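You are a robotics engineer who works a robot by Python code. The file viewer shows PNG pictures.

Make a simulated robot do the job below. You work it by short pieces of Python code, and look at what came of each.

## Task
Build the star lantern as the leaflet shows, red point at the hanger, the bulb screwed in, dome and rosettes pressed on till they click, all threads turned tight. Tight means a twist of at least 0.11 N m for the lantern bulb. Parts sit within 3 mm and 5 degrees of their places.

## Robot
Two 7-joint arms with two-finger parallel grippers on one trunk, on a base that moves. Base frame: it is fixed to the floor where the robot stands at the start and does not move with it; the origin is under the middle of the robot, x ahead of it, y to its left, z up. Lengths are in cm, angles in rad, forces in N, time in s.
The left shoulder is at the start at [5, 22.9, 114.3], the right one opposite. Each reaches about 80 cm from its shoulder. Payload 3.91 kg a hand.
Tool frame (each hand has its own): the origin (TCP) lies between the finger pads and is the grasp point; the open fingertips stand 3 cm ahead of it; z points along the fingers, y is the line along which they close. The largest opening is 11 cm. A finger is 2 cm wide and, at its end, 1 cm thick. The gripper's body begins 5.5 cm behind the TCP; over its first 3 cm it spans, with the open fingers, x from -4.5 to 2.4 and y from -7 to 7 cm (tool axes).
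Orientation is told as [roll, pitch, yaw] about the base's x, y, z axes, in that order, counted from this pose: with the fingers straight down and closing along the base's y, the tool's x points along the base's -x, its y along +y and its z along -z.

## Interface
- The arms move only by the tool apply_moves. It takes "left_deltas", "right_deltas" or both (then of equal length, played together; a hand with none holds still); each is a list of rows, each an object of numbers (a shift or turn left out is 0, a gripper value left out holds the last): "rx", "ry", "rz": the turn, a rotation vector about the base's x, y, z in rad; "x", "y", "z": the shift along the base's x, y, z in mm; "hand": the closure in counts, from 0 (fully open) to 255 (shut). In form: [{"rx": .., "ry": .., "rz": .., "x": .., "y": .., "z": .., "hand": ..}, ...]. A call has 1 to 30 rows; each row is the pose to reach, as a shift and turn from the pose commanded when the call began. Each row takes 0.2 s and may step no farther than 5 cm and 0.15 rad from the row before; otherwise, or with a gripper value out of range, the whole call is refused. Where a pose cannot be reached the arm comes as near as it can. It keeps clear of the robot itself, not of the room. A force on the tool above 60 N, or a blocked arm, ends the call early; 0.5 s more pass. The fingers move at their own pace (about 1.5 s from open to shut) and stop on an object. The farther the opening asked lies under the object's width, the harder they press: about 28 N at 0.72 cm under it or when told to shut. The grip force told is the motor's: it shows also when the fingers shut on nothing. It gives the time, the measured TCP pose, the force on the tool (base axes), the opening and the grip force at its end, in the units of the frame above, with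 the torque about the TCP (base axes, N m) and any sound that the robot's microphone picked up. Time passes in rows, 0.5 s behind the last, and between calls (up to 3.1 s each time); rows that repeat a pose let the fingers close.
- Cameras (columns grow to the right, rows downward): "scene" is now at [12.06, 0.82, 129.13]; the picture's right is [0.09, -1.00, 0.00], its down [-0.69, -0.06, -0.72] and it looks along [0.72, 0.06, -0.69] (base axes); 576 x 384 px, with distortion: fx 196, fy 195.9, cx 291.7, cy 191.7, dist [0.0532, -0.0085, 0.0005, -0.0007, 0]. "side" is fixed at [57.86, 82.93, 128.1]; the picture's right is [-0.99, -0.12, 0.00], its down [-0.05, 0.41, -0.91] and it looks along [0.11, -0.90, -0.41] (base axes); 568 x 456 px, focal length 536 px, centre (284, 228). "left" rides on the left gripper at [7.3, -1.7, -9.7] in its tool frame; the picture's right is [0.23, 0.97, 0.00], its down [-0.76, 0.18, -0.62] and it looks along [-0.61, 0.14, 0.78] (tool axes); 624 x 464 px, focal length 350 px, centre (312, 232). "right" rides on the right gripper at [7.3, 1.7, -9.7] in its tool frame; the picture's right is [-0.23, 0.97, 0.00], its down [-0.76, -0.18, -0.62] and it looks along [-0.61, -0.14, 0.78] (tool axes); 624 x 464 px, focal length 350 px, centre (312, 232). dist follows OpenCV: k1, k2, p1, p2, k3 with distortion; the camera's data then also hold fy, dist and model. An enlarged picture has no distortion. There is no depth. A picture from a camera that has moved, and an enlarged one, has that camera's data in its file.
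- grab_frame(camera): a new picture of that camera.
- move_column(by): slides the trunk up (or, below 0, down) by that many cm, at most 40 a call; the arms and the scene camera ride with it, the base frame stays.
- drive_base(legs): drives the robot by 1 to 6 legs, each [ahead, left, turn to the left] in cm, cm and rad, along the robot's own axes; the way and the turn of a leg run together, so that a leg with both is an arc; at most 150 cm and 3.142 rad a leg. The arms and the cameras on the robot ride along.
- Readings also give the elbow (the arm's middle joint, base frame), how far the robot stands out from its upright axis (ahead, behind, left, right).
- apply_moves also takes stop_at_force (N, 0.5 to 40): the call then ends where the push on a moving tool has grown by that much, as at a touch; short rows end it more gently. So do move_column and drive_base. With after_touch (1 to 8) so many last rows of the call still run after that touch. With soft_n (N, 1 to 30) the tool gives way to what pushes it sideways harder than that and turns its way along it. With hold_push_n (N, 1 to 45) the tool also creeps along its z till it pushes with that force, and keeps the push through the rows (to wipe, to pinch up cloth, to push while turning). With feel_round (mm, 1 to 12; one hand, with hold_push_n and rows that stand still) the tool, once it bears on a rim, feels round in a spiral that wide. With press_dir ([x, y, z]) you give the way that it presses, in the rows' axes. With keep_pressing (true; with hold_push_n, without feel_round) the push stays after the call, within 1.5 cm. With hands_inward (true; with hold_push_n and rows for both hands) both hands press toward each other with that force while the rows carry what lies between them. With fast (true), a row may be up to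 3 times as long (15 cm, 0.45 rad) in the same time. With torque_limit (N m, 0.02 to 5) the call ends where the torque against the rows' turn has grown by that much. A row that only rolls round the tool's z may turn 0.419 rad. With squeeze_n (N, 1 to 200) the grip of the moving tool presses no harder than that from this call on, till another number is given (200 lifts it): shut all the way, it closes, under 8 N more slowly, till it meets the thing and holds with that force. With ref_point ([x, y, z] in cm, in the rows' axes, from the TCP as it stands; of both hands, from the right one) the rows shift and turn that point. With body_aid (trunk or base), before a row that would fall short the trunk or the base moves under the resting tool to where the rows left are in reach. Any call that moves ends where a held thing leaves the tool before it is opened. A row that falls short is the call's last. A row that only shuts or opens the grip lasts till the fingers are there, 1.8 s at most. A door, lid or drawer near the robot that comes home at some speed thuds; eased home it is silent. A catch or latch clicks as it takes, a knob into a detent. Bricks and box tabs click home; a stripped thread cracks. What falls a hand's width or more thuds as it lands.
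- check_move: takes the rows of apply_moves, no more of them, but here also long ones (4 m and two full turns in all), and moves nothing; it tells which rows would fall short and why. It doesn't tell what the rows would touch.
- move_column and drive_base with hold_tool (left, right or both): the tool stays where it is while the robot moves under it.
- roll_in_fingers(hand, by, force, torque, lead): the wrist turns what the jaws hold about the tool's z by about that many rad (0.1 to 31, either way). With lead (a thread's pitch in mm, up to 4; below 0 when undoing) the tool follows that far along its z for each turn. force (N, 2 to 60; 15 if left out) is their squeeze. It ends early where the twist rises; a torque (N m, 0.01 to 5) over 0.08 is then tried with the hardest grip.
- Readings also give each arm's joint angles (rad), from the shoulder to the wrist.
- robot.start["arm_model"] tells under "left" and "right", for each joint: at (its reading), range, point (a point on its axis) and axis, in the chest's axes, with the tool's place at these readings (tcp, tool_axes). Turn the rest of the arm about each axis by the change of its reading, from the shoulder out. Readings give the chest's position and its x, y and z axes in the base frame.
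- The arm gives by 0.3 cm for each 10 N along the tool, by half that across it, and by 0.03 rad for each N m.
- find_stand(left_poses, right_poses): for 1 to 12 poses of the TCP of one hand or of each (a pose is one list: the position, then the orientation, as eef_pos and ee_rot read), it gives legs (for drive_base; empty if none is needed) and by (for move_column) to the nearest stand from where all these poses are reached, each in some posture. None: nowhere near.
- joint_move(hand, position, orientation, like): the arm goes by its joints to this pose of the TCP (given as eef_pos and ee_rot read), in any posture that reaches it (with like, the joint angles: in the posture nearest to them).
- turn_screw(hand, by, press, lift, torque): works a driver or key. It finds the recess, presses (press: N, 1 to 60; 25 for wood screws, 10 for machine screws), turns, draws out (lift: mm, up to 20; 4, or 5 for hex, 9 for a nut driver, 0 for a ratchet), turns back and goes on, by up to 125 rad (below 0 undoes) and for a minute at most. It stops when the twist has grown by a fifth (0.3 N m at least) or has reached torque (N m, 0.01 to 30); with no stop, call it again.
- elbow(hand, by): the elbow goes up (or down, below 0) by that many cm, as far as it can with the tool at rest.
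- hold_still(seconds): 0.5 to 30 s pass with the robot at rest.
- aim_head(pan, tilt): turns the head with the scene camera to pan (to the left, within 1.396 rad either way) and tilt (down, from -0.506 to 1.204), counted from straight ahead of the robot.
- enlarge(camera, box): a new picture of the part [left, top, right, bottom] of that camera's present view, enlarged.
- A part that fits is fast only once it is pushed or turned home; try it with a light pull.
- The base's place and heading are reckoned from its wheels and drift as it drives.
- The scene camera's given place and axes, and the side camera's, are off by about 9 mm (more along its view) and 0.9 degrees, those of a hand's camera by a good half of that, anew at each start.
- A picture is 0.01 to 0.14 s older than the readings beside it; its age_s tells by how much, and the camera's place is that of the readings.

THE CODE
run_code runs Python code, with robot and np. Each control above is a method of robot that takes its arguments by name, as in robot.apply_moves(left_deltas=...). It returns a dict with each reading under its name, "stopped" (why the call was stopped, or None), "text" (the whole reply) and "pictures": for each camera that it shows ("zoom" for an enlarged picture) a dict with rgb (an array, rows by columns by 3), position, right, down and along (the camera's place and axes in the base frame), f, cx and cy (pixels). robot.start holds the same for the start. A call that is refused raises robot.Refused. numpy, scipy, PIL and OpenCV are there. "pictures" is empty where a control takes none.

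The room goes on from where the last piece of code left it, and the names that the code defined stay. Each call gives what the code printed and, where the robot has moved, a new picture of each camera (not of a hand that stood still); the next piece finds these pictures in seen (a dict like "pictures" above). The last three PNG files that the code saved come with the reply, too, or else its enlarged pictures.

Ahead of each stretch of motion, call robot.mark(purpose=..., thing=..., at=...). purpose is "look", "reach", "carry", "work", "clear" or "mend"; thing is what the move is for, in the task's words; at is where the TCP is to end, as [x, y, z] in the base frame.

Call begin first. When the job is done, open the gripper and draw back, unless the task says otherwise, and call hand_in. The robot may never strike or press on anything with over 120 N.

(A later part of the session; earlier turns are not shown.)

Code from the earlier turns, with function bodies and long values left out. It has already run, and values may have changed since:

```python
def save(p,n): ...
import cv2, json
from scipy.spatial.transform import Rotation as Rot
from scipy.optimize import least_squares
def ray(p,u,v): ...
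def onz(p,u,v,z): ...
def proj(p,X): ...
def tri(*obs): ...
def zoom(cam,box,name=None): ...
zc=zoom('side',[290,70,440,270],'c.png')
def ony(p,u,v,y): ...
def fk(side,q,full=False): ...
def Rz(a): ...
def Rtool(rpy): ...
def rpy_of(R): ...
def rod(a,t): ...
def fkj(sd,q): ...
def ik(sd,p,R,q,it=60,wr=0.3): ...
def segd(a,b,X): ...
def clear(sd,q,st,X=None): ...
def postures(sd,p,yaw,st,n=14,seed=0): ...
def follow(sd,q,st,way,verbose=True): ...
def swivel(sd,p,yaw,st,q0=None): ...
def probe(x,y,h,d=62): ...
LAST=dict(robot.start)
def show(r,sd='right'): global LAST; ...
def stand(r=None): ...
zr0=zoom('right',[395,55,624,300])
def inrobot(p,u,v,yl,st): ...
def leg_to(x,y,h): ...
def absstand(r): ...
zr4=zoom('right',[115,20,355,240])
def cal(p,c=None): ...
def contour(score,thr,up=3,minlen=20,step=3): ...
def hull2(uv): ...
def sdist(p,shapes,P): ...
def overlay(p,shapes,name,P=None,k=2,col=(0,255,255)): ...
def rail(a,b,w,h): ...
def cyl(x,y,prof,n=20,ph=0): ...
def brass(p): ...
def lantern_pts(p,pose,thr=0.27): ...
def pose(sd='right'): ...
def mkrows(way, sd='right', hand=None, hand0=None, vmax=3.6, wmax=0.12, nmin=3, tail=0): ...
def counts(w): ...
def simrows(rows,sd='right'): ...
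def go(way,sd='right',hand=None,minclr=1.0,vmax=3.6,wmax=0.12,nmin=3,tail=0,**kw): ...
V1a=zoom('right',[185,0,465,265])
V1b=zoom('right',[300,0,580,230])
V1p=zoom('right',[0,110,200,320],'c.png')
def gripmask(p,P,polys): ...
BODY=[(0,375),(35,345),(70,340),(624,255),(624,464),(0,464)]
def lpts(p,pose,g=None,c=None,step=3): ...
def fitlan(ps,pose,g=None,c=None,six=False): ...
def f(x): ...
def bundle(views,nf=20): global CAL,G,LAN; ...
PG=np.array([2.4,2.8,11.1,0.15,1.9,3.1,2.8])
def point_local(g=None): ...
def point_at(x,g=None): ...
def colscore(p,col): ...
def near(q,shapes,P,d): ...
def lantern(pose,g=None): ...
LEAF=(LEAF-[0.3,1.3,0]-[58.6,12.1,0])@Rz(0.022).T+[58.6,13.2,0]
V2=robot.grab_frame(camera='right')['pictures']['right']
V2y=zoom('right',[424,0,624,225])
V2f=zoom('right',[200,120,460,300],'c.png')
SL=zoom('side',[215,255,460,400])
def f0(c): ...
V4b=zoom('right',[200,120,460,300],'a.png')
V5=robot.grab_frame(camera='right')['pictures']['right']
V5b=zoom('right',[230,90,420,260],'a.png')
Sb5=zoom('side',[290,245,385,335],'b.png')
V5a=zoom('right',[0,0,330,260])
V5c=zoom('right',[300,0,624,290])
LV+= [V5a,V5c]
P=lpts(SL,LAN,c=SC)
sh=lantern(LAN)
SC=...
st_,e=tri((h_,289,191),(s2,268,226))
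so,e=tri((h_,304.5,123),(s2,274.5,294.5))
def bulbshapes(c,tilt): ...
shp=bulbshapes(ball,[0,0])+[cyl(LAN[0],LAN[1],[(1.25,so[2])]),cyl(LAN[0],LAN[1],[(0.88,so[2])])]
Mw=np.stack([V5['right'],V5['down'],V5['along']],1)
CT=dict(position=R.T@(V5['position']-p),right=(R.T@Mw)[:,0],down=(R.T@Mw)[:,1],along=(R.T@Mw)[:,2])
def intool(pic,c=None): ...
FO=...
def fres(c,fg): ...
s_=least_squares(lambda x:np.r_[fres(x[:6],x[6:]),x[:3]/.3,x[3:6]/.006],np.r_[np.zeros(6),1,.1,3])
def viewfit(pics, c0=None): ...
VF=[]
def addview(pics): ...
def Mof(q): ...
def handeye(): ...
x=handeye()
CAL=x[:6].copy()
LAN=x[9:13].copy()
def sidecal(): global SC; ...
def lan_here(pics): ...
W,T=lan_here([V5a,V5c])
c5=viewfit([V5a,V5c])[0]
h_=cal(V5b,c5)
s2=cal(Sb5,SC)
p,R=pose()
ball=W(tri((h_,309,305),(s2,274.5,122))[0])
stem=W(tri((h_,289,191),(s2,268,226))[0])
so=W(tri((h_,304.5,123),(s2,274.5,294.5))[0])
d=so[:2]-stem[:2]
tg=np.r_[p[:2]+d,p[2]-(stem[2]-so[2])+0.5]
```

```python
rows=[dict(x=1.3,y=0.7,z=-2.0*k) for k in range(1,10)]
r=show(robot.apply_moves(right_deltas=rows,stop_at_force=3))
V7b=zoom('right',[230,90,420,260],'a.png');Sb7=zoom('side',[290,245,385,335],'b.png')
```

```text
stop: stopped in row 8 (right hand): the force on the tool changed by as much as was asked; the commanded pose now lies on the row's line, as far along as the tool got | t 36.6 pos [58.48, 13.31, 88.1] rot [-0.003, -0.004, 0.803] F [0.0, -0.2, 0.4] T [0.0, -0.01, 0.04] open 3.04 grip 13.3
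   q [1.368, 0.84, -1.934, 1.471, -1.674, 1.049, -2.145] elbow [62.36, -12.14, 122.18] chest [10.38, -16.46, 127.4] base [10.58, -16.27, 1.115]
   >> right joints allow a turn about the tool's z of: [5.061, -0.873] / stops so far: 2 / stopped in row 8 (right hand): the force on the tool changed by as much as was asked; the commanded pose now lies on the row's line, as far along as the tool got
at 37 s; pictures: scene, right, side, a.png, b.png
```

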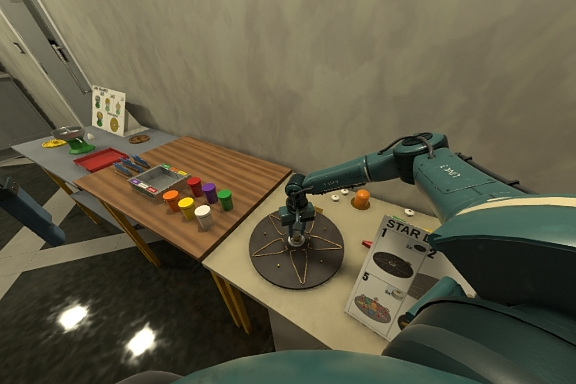

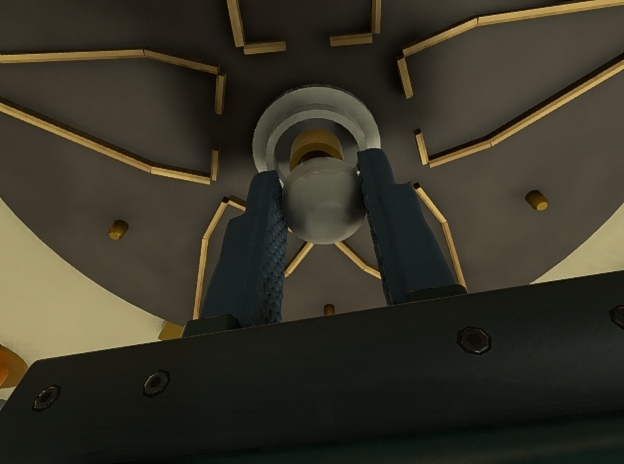

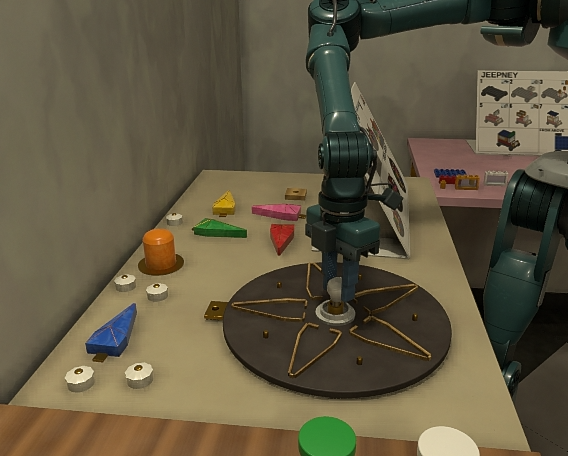

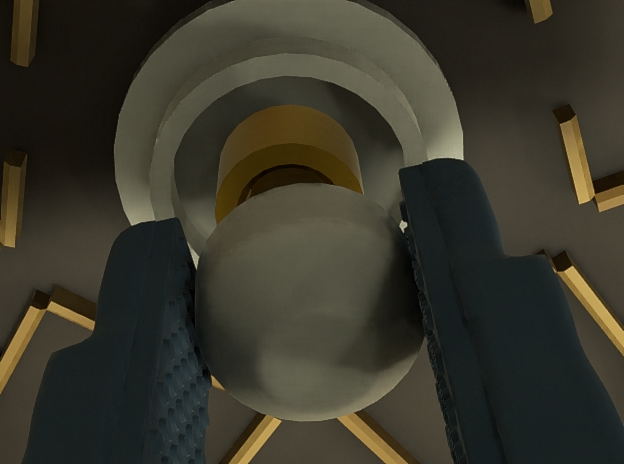

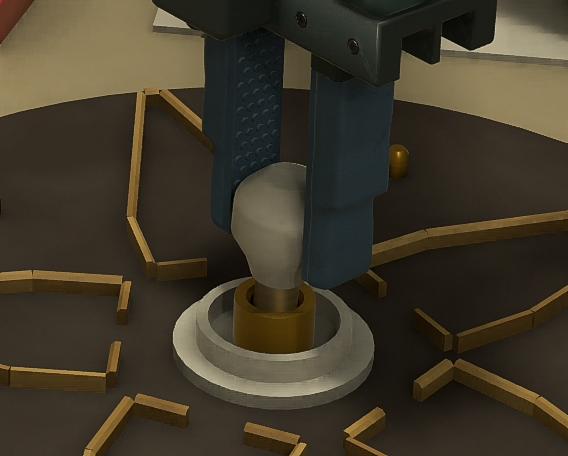

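```python
p,R=pose();robot.mark(purpose='work',thing='lantern bulb',at=[58.7,13.3,87.6])
ref=R@np.array([-0.15,0,0]);n=22
rows=[dict(x=1.2*min(1,k/3),y=-1.0*min(1,k/3),rz=-0.145*max(0,k-1.5)) for k in range(1,n+1)]
r=show(robot.apply_moves(right_deltas=rows,ref_point=[float(ref[0]),float(ref[1]),0],hold_push_n=4,torque_limit=0.12))
V8b=zoom('right',[230,90,420,260],'a.png');Sb8=zoom('side',[290,245,385,335],'b.png')
```

```text
stop: None | t 41.4 pos [58.9, 13.61, 87.93] rot [0.002, 0.003, -2.178] F [3.9, 0.2, 2.5] T [0.0, -0.17, 0.03] open 3.04 grip 13.5
   q [1.241, 0.852, -1.738, 1.442, -1.752, 1.134, 0.798] elbow [61.9, -13.39, 120.11] chest [10.39, -16.46, 127.4] base [10.58, -16.27, 1.115]
   >> right joints allow a turn about the tool's z of: [2.269, -3.665] / stops so far: 2
at 41 s; pictures: scene, right, side, a.png, b.png
```

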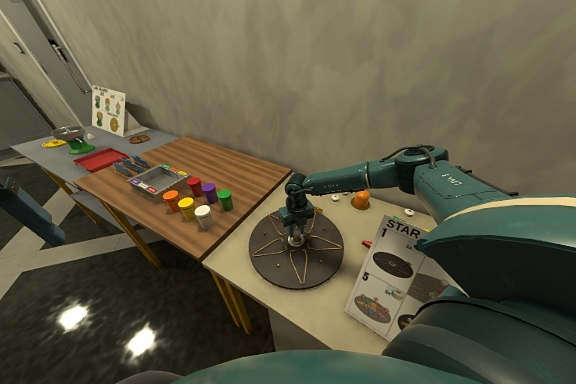

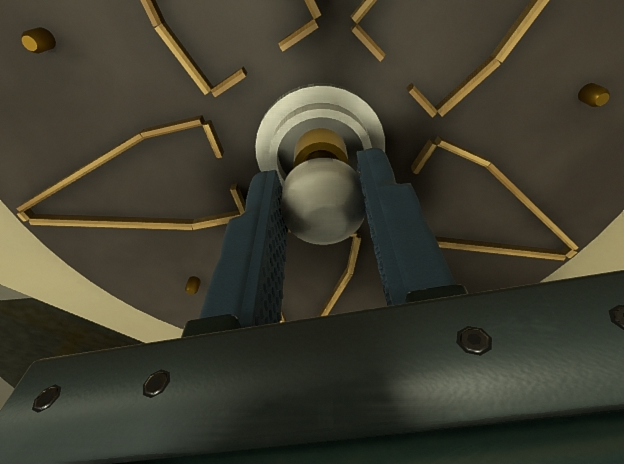

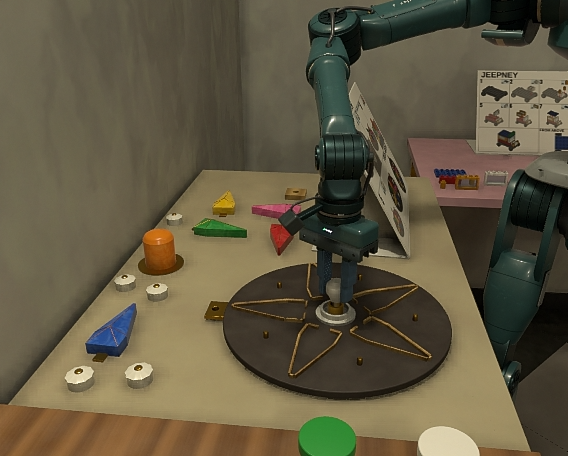

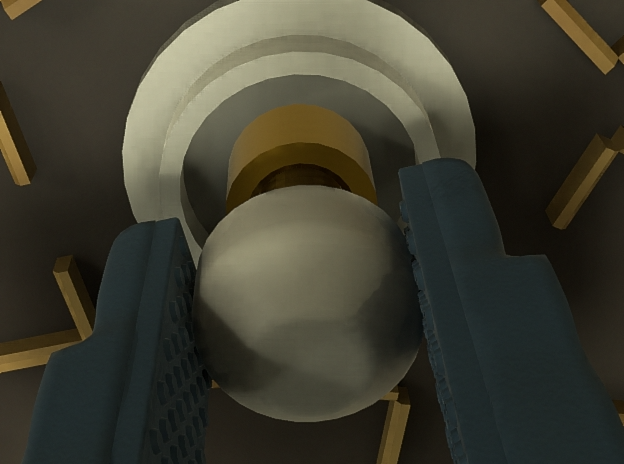

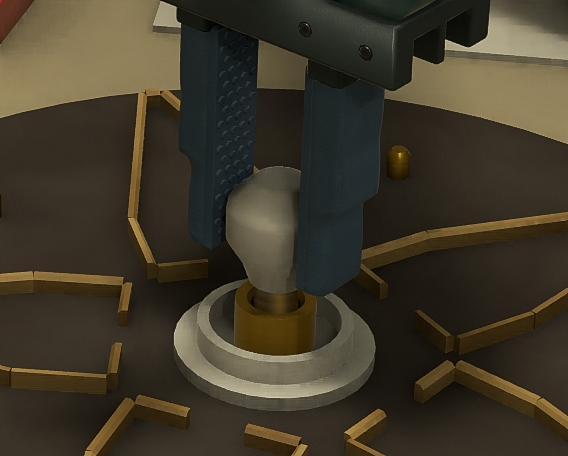

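```python
def lanpics(): return [zoom('right',[0,0,330,300]),zoom('right',[300,0,624,290])]
def relocate(pics=None):
    # update the lantern's place in the plane from the present view
    global LAN,LEAF
    pics=pics or lanpics();c,I,e=viewfit(pics);a=cal(pics[0]);q=cal(pics[0],c);T=Mof(a)@Mof(q).T
    ctr=(LAN[:3]-q['position'])@T.T+a['position'];rv=Rot.from_matrix(T).as_rotvec()
    LAN=np.r_[ctr,LAN[3]+rv[2]];print('LAN',LAN,'tilt',rv[:2],'fit %.2f'%e);return pics,c
pics,c8=relocate()
p,R=pose();d=(LAN[:2]-p[:2])*10;print(d)
assert np.linalg.norm(d)<5
o=counts(4.0)
rows=[dict(hand=o),dict(x=float(d[0]),y=float(d[1]),hand=o)]+[dict(x=float(d[0]),y=float(d[1]),rz=a,hand=o) for a in (0.3,0.7,1.1,1.5,1.9,2.3,2.6)]
r=show(robot.apply_moves(right_deltas=rows))
pics,c9=relocate()
Sb9=zoom('side',[290,245,385,335],'b.png')
```

```text
LAN [58.652 13.309 81.444  0.009] tilt [ 0.    -0.001] fit 0.54
[-2.483 -3.011]
stop: None | t 44.3 pos [58.37, 13.19, 87.69] rot [0.001, -0.005, 0.425] F [0.9, 0.0, -0.4] T [-0.02, 0.01, -0.03] open 4.05 grip 0.1
   q [1.297, 0.855, -1.834, 1.471, -1.726, 1.086, -1.773] elbow [62.12, -13.32, 120.89] chest [10.47, -16.5, 127.34] base [10.58, -16.27, 1.115]
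   >> right joints allow a turn about the tool's z of: [4.712, -1.222] / stops so far: 2
LAN [58.655 13.38  81.488  0.024] tilt [-0.001  0.   ] fit 0.48
at 44 s; pictures: scene, right, side, b.png
```

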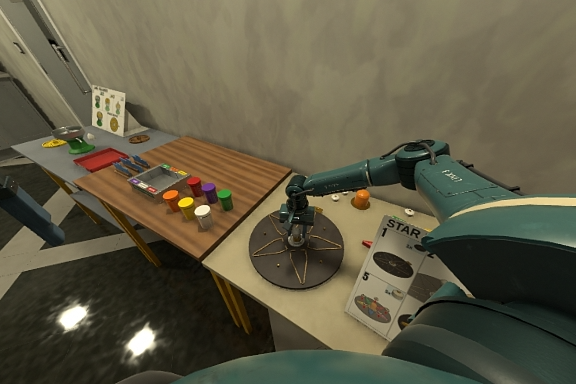

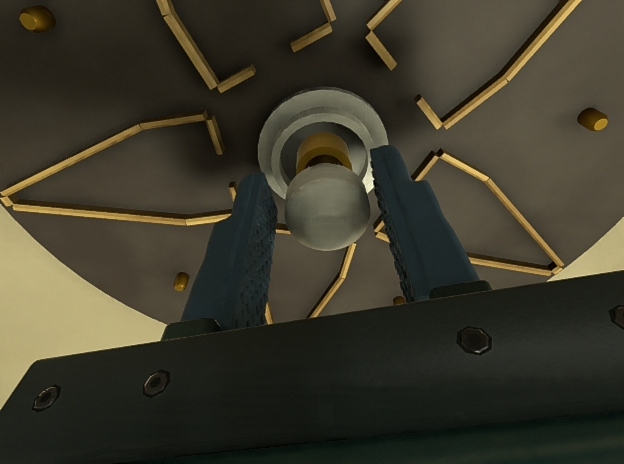

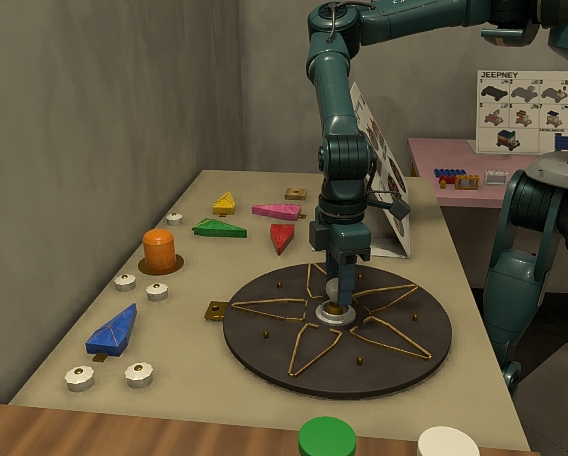

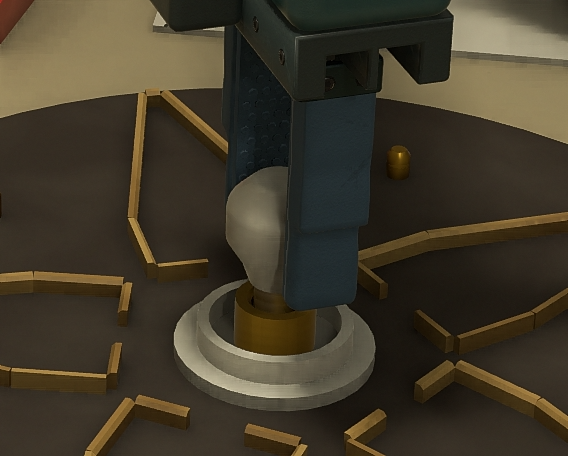

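```python
r=show(robot.apply_moves(right_deltas=[dict(x=2.0,y=1.3,z=0.5),dict(x=2.0,y=1.3,z=0.5,hand=255)],squeeze_n=15))
r=show(robot.roll_in_fingers(hand='right',by=16,force=15,torque=0.16,lead=2.8))
Sb10=zoom('side',[290,245,385,335],'b.png')
```

```text
stop: None | t 45.4 pos [58.49, 13.37, 87.83] rot [0.003, -0.006, 0.422] F [-0.3, -0.5, 1.0] T [0.03, 0.02, 0.01] open 3.05 grip 13.8
   q [1.297, 0.852, -1.833, 1.461, -1.721, 1.087, -1.778] elbow [62.17, -13.21, 120.68] chest [10.47, -16.5, 127.34] base [10.58, -16.27, 1.115]
   >> right joints allow a turn about the tool's z of: [4.712, -1.222] / stops so far: 2
stop: the twist at the wrist rose to the torque asked for | t 76.3 pos [58.69, 13.38, 87.18] rot [0.013, 0.006, -2.695] F [0.1, 1.3, 1.0] T [0.02, 0.02, -0.01] open 4.77 grip 0.0
   q [0.913, 0.827, -1.255, 1.435, -1.99, 1.34, 1.257] elbow [60.53, -15.26, 113.78] chest [10.47, -16.5, 127.34] base [10.58, -16.27, 1.115]
   >> stops so far: 2 / fingers rolled: 13.142 / strokes: 6 / stopped: the twist at the wrist rose to the torque asked for
at 76 s; pictures: scene, right, side, b.png
```

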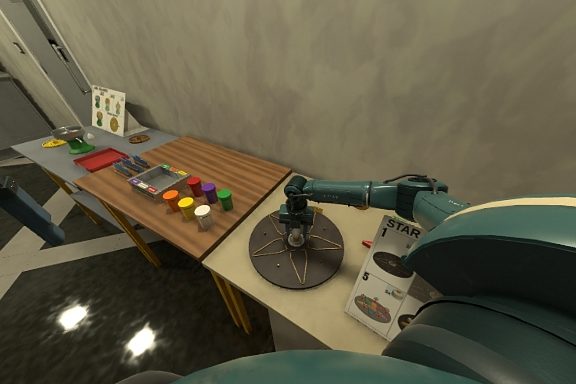

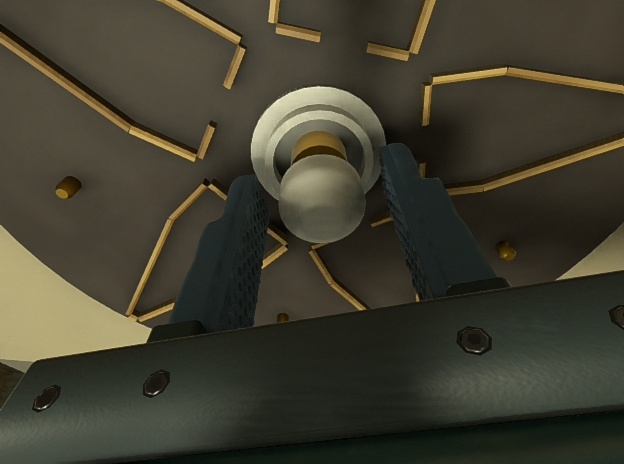

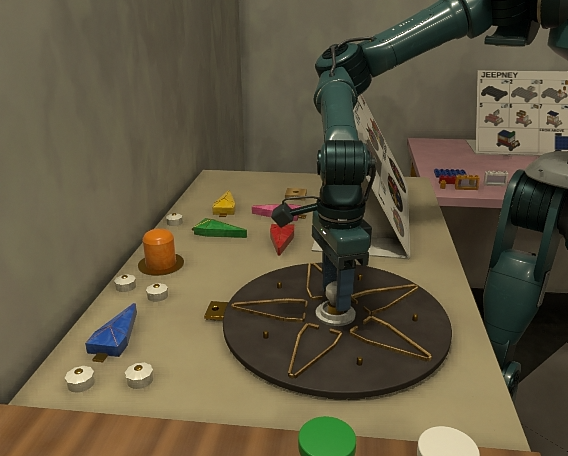

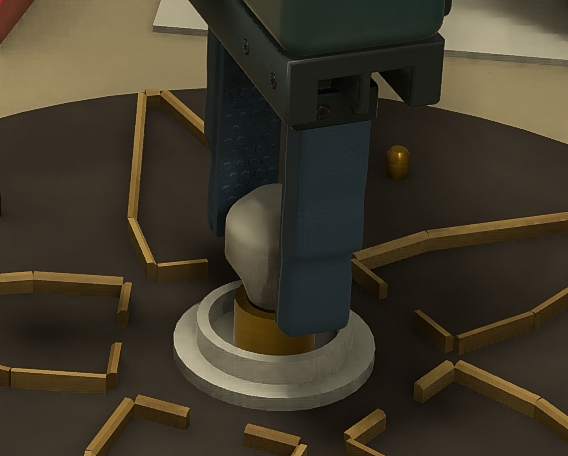

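```python
zc_now=zoom('side',[290,70,440,270]);save(np.hstack([zc['rgb'],zc_now['rgb']]),'a.png')
robot.mark(purpose='clear',thing='lantern bulb',at=list(LAST['right_eef_pos']))
r=show(robot.elbow(hand='right',by=13))
for w in ([([58.7,13.3,93],-2.65),([69,3,94],-2.1),([73,-8,93.5],-1.7),([72,-16.5,92],-1.5)],):
    simrows(mkrows(w)); simrows(mkrows(w+[([71.9,-17.1,83.8],-1.5)]))
```

```text
stop: None | t 78.4 pos [58.7, 13.38, 87.19] rot [0.011, 0.006, -2.695] F [0.6, -0.2, 0.4] T [0.0, 0.0, -0.02] open 4.77 grip 0.0
   q [1.62, 0.688, -2.4, 1.436, -1.396, 0.801, 1.332] elbow [60.81, -7.64, 127.4] chest [10.48, -16.52, 127.34] base [10.58, -16.27, 1.115]
   >> stops so far: 2
sim: 14 rows q [ 2.01  1.83 -2.43  1.74 -1.76  1.16 -0.53] elbow [ 58. -40. 123.] min clr (4.7, 'body') err 0.00
sim: 17 rows q [ 1.69  1.54 -2.57  1.56 -1.56  0.69 -0.51] elbow [ 62. -34. 126.] min clr (2.9, 'body') err 0.01
at 78 s; pictures: scene, side, a.png
```

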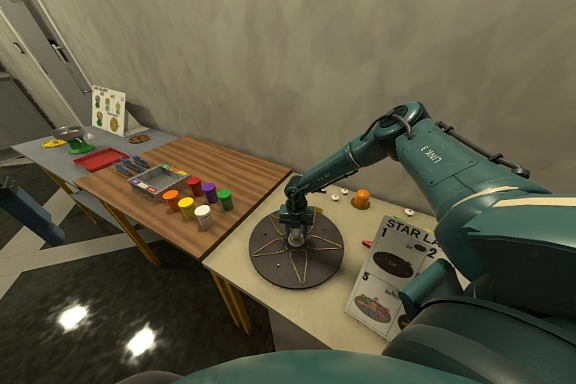

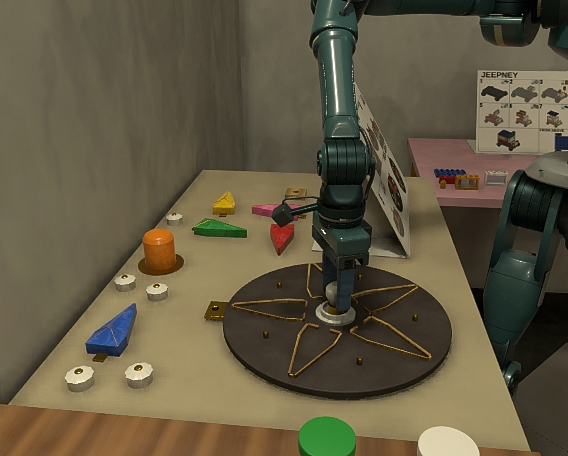

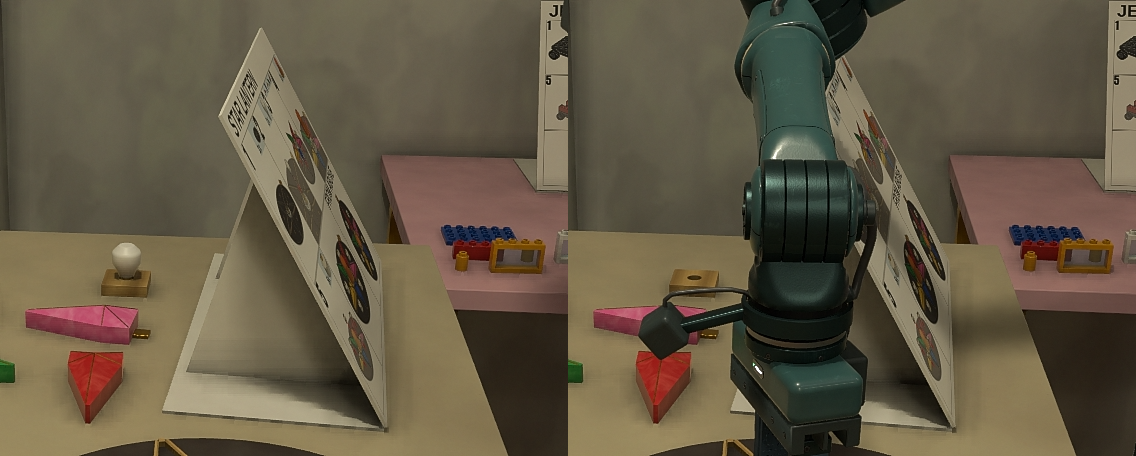

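```python
robot.mark(purpose='reach',thing='red point',at=[71.8,-17.1,83.8])
rows=mkrows([([58.7,13.3,92.5],-2.66),([69,3,93.5],-2.1),([73,-8,93],-1.7),([72,-16,91.5],-1.5)])
for r_ in rows[2:]: r_['hand']=counts(7.2)
simrows(rows);print(robot.check_move(right_deltas=rows)['text'])
r=show(robot.apply_moves(right_deltas=rows))
def boxof(shapes,m=18):
    f_=robot.grab_frame(camera='right')['pictures']['right'];uv=proj(cal(f_),np.vstack(shapes));lo=np.clip(uv.min(0)-m,0,[624,464]);hi=np.clip(uv.max(0)+m,0,[624,464]);return [lo[0],lo[1],hi[0],hi[1]]
XR=np.array([71.8,-18.7,80.3,1.635])
Rp=zoom('right',boxof([point_at(XR)],25));overlay(cal(Rp),[point_at(XR)],'a.png')
Sb11=zoom('side',[290,255,385,335],'b.png')
```

```text
sim: 14 rows q [ 1.99  1.79 -2.45  1.72 -1.75  1.13 -0.52] elbow [ 59. -40. 124.] min clr (4.6, 'body') err 0.00
every row is in reach
stop: None | t 81.7 pos [71.92, -15.97, 91.65] rot [0.003, 0.003, -1.499] F [-0.4, 0.1, 0.7] T [-0.03, 0.0, 0.01] open 7.16 grip 0.0
   q [1.637, 1.731, -2.178, 1.728, -1.677, 1.035, -0.501] elbow [59.49, -38.88, 125.86] chest [10.4, -16.49, 127.42] base [10.58, -16.27, 1.115]
   >> right joints allow a turn about the tool's z of: [3.491, -2.443] / stops so far: 2
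at 82 s; pictures: scene, right, side, a.png, b.png
```

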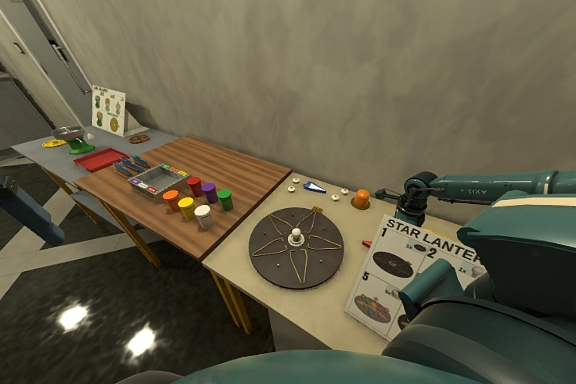

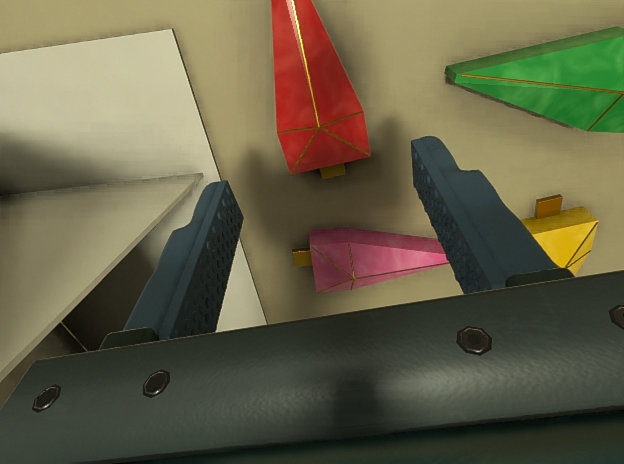

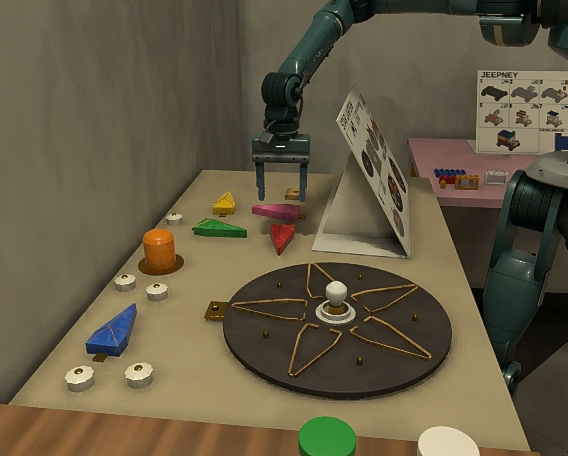

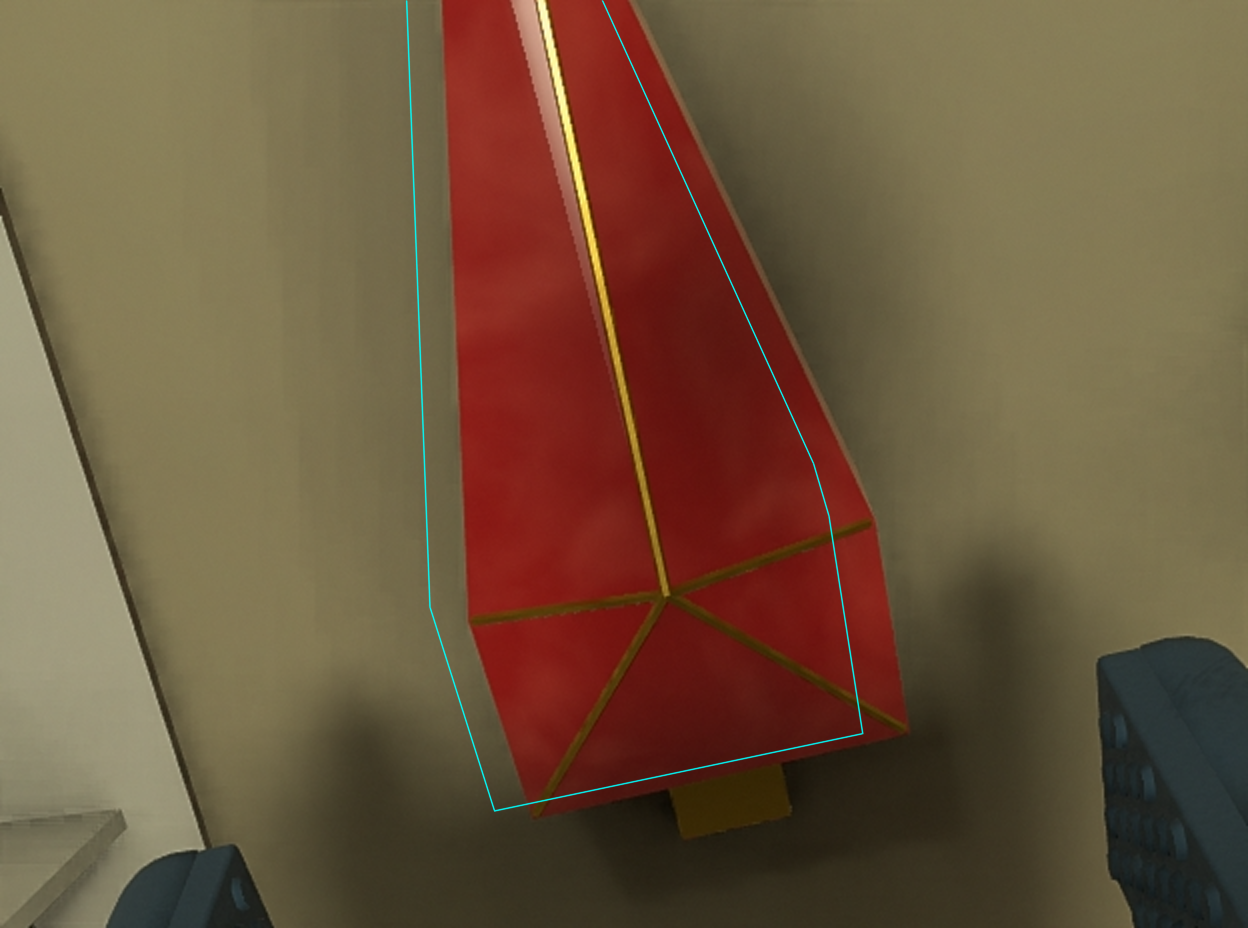

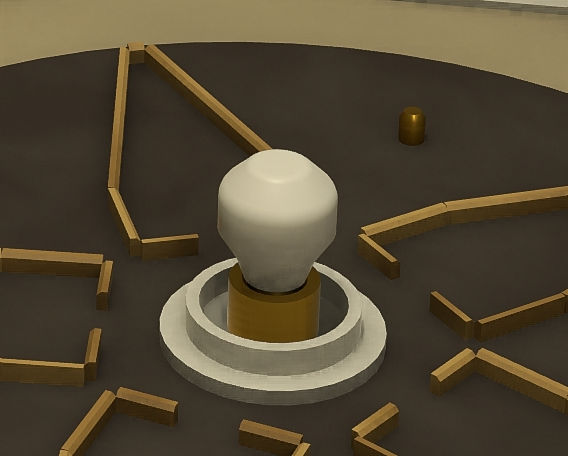

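```python
Rg=zoom('right',[430,10,624,150]);Rk=zoom('right',[280,200,470,320]);Ry=zoom('right',[500,180,624,290])
Sp=zoom('side',[185,180,315,262])
def ppts(p,col,hand=True,step=4):
    sc,thr=colscore(p,col);P=contour(sc,thr,step=step,minlen=40)
    if hand and col!='blue':
        a=brass(p);t=a.sum(2)+10;fm=((a[...,2]-a[...,0])/t>0.03)&((a[...,1]-a[...,2])/t<0.06);fm=cv2.morphologyEx(fm.astype(np.uint8),cv2.MORPH_OPEN,np.ones((5,5)));fm=cv2.dilate(fm,np.ones((13,13)))>0
        P=P[~fm[P[:,1].astype(int),P[:,0].astype(int)]]
    if hand: P=P[gripmask(p,P,[BODY])]
    return P
XP={'red':np.array([72.3,-18.8,80.3,1.635]),'green':np.array([90.1,-17.2,80.3,2.925]),'pink':np.array([69.9,-27.4,80.3,-0.2]),'yellow':np.array([88,-27.5,80.3,-1.67])}
for nm,pic,tip,base in [('yellow',V2,(484,217),(604,108)),('pink',seen['right'],(448,258),(313,265))]:
    a=onz(cal(pic),*tip,82.2);b=onz(cal(pic),*base,82.2);XP[nm]=np.r_[b[:2],80.3,np.arctan2(*(a-b)[1::-1])];print(nm,XP[nm])
OBS=[('red',Rp,CAL),('red',V1p,CAL),('green',V1p,CAL),('green',Rg,CAL),('pink',Rk,CAL),('pink',V2y,CAL),('yellow',V2y,CAL),('yellow',Ry,CAL)]+[(k,Sp,SC) for k in XP]
PP=[ppts(p_,k,c_ is not SC) for k,p_,c_ in OBS];names=list(XP)
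x0=np.r_[PG,np.concatenate([XP[k] for k in names]),np.zeros(3)]
for dmax,fs,pw in ((40,8,300),(6,1,3)):
    Q=[near(cal(p_,c_),[point_at(x0[7+4*names.index(k):11+4*names.index(k)]+(np.r_[x0[-3:],0] if c_ is SC else 0),x0[:7])],P,dmax) for (k,p_,c_),P in zip(OBS,PP)]
    def f(x):
        return np.concatenate([sdist(cal(p_,c_),[point_at(x[7+4*names.index(k):11+4*names.index(k)]+(np.r_[x[-3:],0] if c_ is SC else 0),x[:7])],P) for (k,p_,c_),P in zip(OBS,Q)]+[(x[:7]-PG)*pw,x[-3:]*5,(x[9:23:4]-x[9:23:4].mean())*100])
    s_=least_squares(f,x0,loss='soft_l1',f_scale=fs,max_nfev=30);x0=s_.x
print(x0[:7],x0[7:23].reshape(4,4),x0[-3:],np.median(np.abs(s_.fun)))
PG=x0[:7].copy()
for i,k in enumerate(names):XP[k]=x0[7+4*i:11+4*i].copy()
overlay(cal(seen['right']),[point_at(XP[k]) for k in names],'a.png');overlay(cal(V1p),[point_at(XP[k]) for k in names[:2]],'b.png')
```

```text
yellow [ 86.254 -26.997  80.3    -1.372]
pink [ 70.021 -26.736  80.3    -0.097]
[ 2.496  2.805 11.517  0.121  1.768  3.007  3.244] [[ 72.304 -19.124  79.979   1.659]
 [ 91.52  -18.063  79.497   2.937]
 [ 69.906 -27.503  80.202  -0.057]
 [ 87.676 -26.668  79.89   -1.436]] [ 0.209 -3.046 -1.247] 0.7443224376295348
at 82 s; pictures: a.png, b.png
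```

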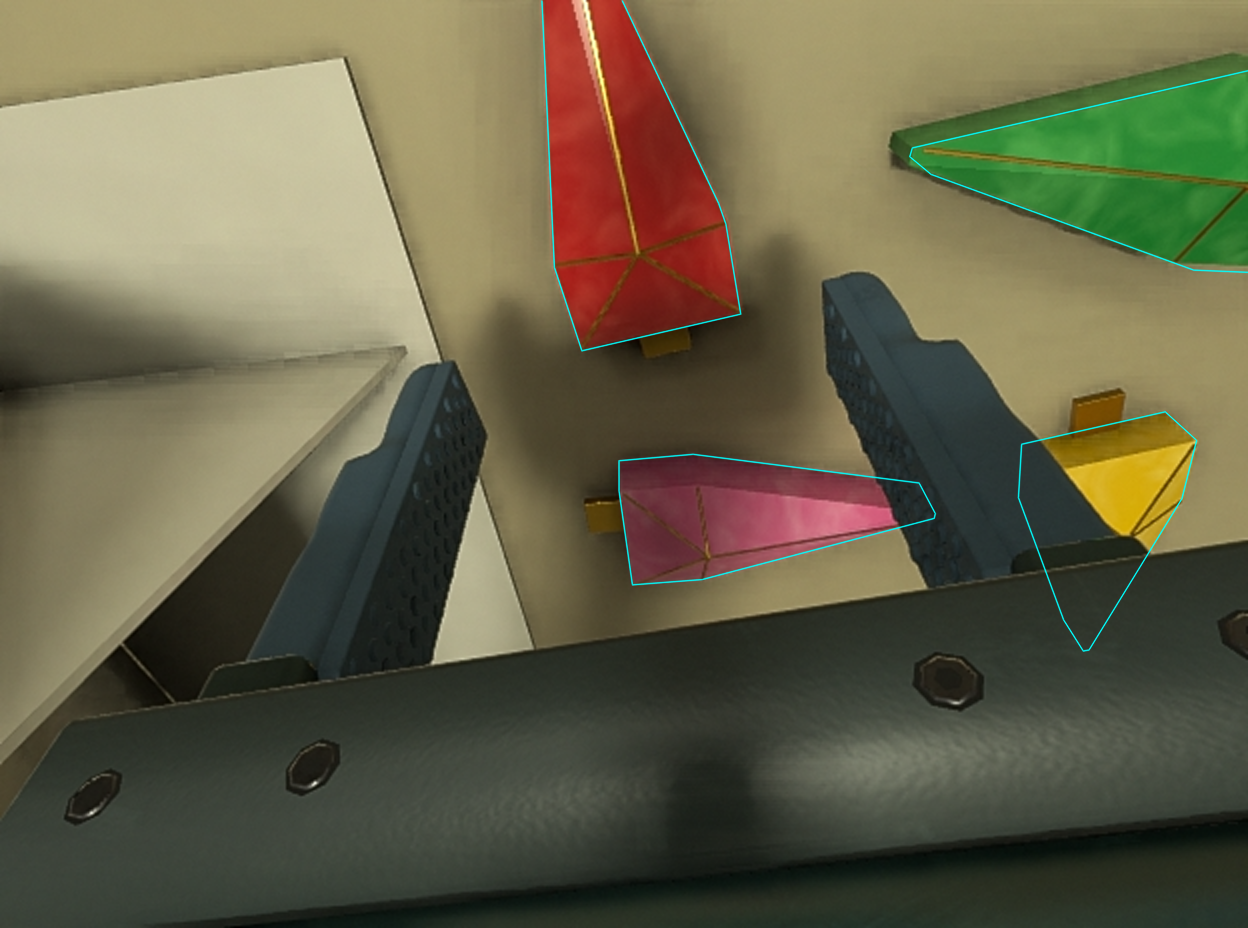

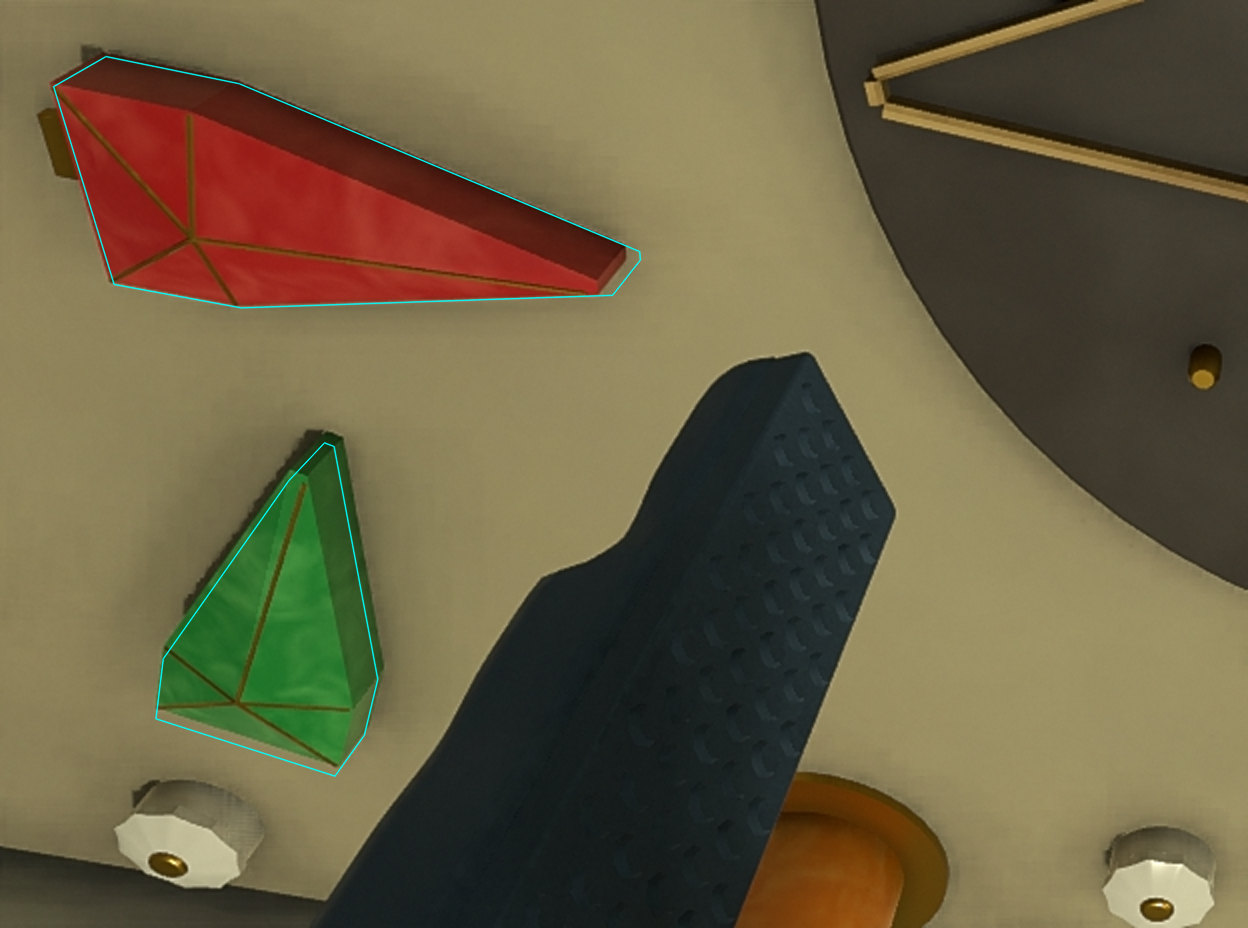

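```python
# vertex order: bottom 0..5 = (0,w),(0,-w),(a,-w),(L,-t),(L,t),(a,w); top 6..11; apex 12
KP=[(Rp,{12:(666,595),11:(468,622),8:(875,520),6:(535,817),7:(909,731)}),(V1p,{12:(191,239),6:(51,83),7:(109,281),11:(189,109),8:(239,306),10:(597,281),9:(597,294),4:(625,247),3:(625,260),0:(102,55),5:(236,82)})]
def f(x):
    out=[]
    for i,(p_,kp) in enumerate(KP):
        V=point_at(x[7:11]+(np.r_[x[11:14],0] if i else 0),x[:7]);out+=list((proj(cal(p_),V[list(kp)])-np.array(list(kp.values()))/2).ravel())
    return np.r_[out,x[11:14]/0.15]
s_=least_squares(f,np.r_[PG,XP['red'],0,0,0]);print(s_.x,np.round(s_.fun,1))
PG=s_.x[:7].copy();XP['red']=s_.x[7:11].copy()
def colscore(p,col):
    a=cv2.GaussianBlur(p['rgb'].astype(np.float32),(0,0),0.6);R_,G_,B_=a[...,0],a[...,1],a[...,2];t=R_+G_+B_+15
    return {'red':((R_-G_)/t,0.14),'pink':((R_-G_)/t,0.10),'green':((G_-R_)/t,0.06),'yellow':((G_-B_)/t,0.24),'blue':((B_-R_)/t,0.02),'orange':((R_-G_)/t,0.15)}[col]
def outline(p,col,step=4):
    sc,thr=colscore(p,col);m=cv2.morphologyEx((sc>thr).astype(np.uint8),cv2.MORPH_CLOSE,cv2.getStructuringElement(cv2.MORPH_ELLIPSE,(13,13)))
    cs,_=cv2.findContours(cv2.resize(m,None,fx=3,fy=3,interpolation=cv2.INTER_NEAREST),cv2.RETR_EXTERNAL,cv2.CHAIN_APPROX_NONE);P=(max(cs,key=cv2.contourArea)[::step*3,0,:]+0.5)/3
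    h,w=sc.shape;P=P[(P[:,0]>8)&(P[:,1]>8)&(P[:,0]<w-8)&(P[:,1]<h-8)]
    a=brass(p);t=a.sum(2)+10;fm=((a[...,2]-a[...,0])/t>0.02)&(np.abs(a[...,1]-a[...,2])/t<0.07);fm=cv2.morphologyEx(fm.astype(np.uint8),cv2.MORPH_OPEN,np.ones((7,7)));fm=cv2.dilate(fm,np.ones((15,15)))>0
    P=P[~fm[P[:,1].astype(int),P[:,0].astype(int)]];return P[gripmask(p,P,[BODY])]
def fitpoint(pic,col,x0,zs=0.1,name='a.png'):
    q=cal(pic);P=outline(pic,col);x=np.array(x0,float)
    for dmax,fs in ((50,8),(5,1)):
        Q=near(q,[point_at(x)],P,dmax);s_=least_squares(lambda x:np.r_[sdist(q,[point_at(x)],Q),(x[2]-x0[2])/zs*3*np.ones(10)/3],x,loss='soft_l1',f_scale=fs);x=s_.x
    print(col,x,'fit %.2f'%np.median(np.abs(s_.fun)),len(Q),len(P));overlay(q,[point_at(x)],name,Q,k=1);return x
print(fitpoint(Rp,'red',XP['red']))
XP['green']=fitpoint(V1p,'green',[90.6,-17.3,80.2,2.93],name='b.png');fitpoint(Rg,'green',XP['green'],name='c.png')
```

```text
[  2.511   2.805  11.233   0.18    1.718   2.957   3.002  72.314 -19.067  80.009   1.656  -0.06   -0.122   0.011] [ 0.4  0.1  0.7 -0.6 -0.2  0.1 -0.8  0.2 -0.2  0.3  0.4  0.2 -0.3 -0.1  0.9  0.6  0.3  1.1 -0.4  0.  -0.1 -0.2  0.4 -0.2 -0.3 -0.1  0.2 -0.2 -0.3
 -0.6 -0.6 -0.4 -0.4 -0.8  0.1]
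red [ 72.323 -19.089  80.176   1.66 ] fit 0.34 232 315
[ 72.323 -19.089  80.176   1.66 ]
Traceback (most recent call last):
  File "code44", line 26, in <module>
    XP['green']=fitpoint(V1p,'green',[90.6,-17.3,80.2,2.93],name='b.png');fitpoint(Rg,'green',XP['green'],name='c.png')
                ~~~~~~~~^^^^^^^^^^^^^^^^^^^^^^^^^^^^^^^^^^^^^^^^^^^^^^^^^
  File "code44", line 21, in fitpoint
    q=cal(pic);P=outline(pic,col);x=np.array(x0,float)
                 ~~~~~~~^^^^^^^^^
  File "code44", line 19, in outline
    P=P[~fm[P[:,1].astype(int),P[:,0].astype(int)]];return P[gripmask(p,P,[BODY])]
                                                             ~~~~~~~~^^^^^^^^^^^^
  File "code26", line 7, in gripmask
    keep&=np.array([cv2.pointPolygonTest(np.array(pl,np.float32),(float(a),float(b)),True)<-3 for a,b in zip(u,v)])
TypeError: ufunc 'bitwise_and' not supported for the input types, and the inputs could not be safely coerced to any supported types according to the casting rule ''safe''
at 82 s; pictures: a.png
```

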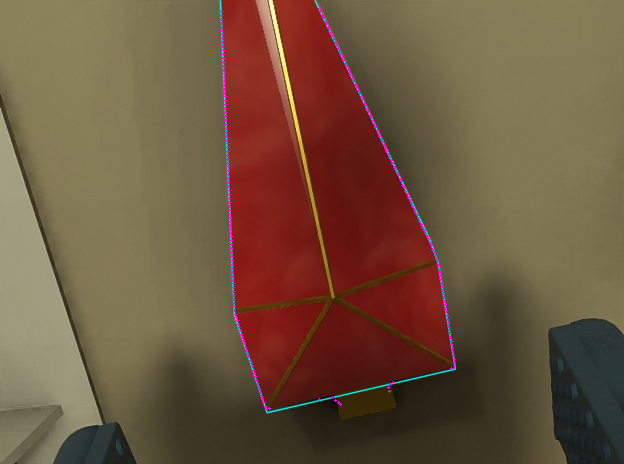

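```python
def fingermask(p,k=15):
    a=brass(p);t=a.sum(2)+10;fm=((a[...,2]-a[...,0])/t>0.02)&(np.abs(a[...,1]-a[...,2])/t<0.07);fm=cv2.morphologyEx(fm.astype(np.uint8),cv2.MORPH_OPEN,np.ones((7,7)));return fm>0,cv2.dilate(fm,np.ones((k,k)))>0
def outline(p,col,uv,step=4):
    sc,thr=colscore(p,col);f0,fm=fingermask(p);m=cv2.morphologyEx(((sc>thr)&~f0).astype(np.uint8),cv2.MORPH_CLOSE,cv2.getStructuringElement(cv2.MORPH_ELLIPSE,(13,13)))
    n,lab=cv2.connectedComponents(m);pm=np.zeros_like(m);cv2.fillPoly(pm,[np.round(hull2(uv)).astype(np.int32)],1);cnt=np.bincount(lab[pm>0],minlength=n);cnt[0]=0;m=(lab==cnt.argmax()).astype(np.uint8)
    cs,_=cv2.findContours(cv2.resize(m,None,fx=3,fy=3,interpolation=cv2.INTER_NEAREST),cv2.RETR_EXTERNAL,cv2.CHAIN_APPROX_NONE);P=(max(cs,key=cv2.contourArea)[::step*3,0,:]+0.5)/3
    h,w=sc.shape;P=P[(P[:,0]>8)&(P[:,1]>8)&(P[:,0]<w-8)&(P[:,1]<h-8)]
    P=P[~fm[P[:,1].astype(int),P[:,0].astype(int)]];return P[gripmask(p,P,[BODY])]
def fitpoint(pic,col,x0,zs=0.1,name='a.png',dmax0=50):
    q=cal(pic);x=np.array(x0,float);P=outline(pic,col,proj(q,point_at(x)))
    for dmax,fs in ((dmax0,8),(5,1)):
        Q=near(q,[point_at(x)],P,dmax);s_=least_squares(lambda x:np.r_[sdist(q,[point_at(x)],Q),(x[2]-x0[2])/zs*3],x,loss='soft_l1',f_scale=fs);x=s_.x
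    print(col,x,'fit %.2f'%np.median(np.abs(s_.fun)),len(Q),len(P))
    if name: overlay(q,[point_at(x)],name,Q,k=1)
    return x
TZ=80.1
def graspof(x,flip): return np.r_[x[:2]+1.6*np.array([np.cos(x[3]),np.sin(x[3])]),TZ+3.75],x[3]-(np.pi if flip else 0)
g,y=graspof(np.array([72.32,-19.08,80.1,1.658]),True)
robot.mark(purpose='reach',thing='red point',at=[float(v) for v in g])
r=go([(g+[0,0,3],y),(g,y)],vmax=2.0)
Rp2=zoom('right',boxof([point_at(XP['red'])],25));xr=fitpoint(Rp2,'red',XP['red'],zs=0.3)
print(graspof(xr,True))
```

```text
sim: 5 rows q [ 1.52  1.54 -2.39  1.55 -1.55  0.7  -0.55] elbow [ 62. -34. 126.] min clr (3.1, 'body') err 0.00
stop: None | t 83.2 pos [72.68, -17.26, 85.13] rot [0.044, -0.009, -1.491] F [-2.9, -2.6, 33.5] T [-0.35, -1.19, -0.11] open 7.12 grip 0.1
   q [1.499, 1.573, -2.33, 1.578, -1.635, 0.726, -0.487] elbow [61.4, -34.6, 126.0] chest [10.01, -16.52, 127.4] base [10.58, -16.27, 1.115]
   >> right joints allow a turn about the tool's z of: [3.491, -2.443] / stops so far: 2
   clr {'up': 13.7, 'fore': 4.1, 'hand': 7.0, 'body': 3.2, 'cam': 10.5}
red [ 69.173 -21.886  80.009   1.101] fit 0.57 96 216
(array([ 69.897, -20.459,  83.85 ]), np.float64(-2.0402635540248415))
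at 83 s; pictures: scene, right, left, side, a.png
```

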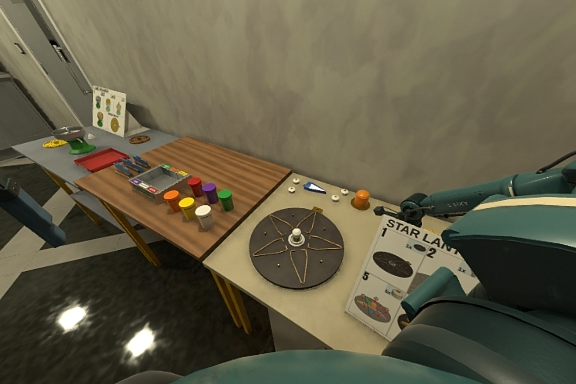

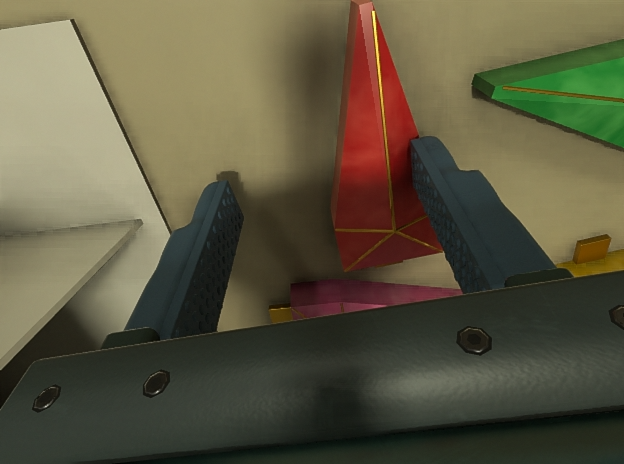

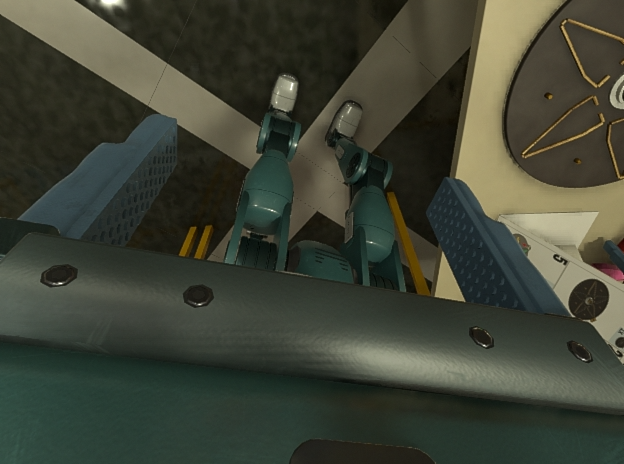

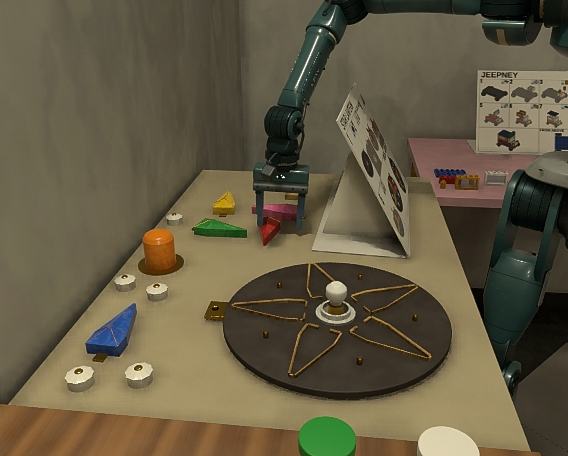

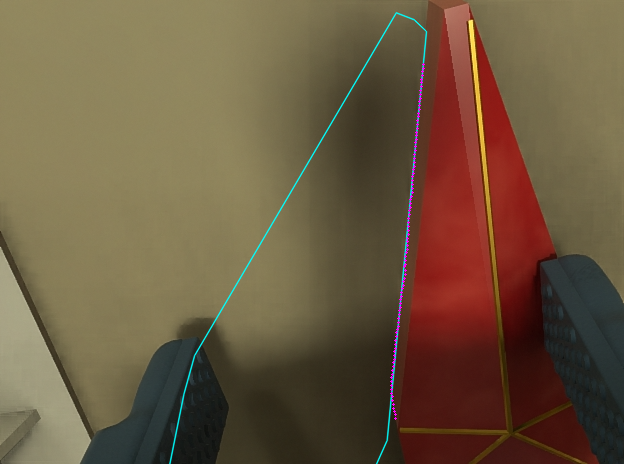

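```python
zoom('side',[235,170,335,260],'a.png');zoom('right',[290,0,520,290],'b.png')
```

```text
at 83 s; pictures: a.png, b.png
```

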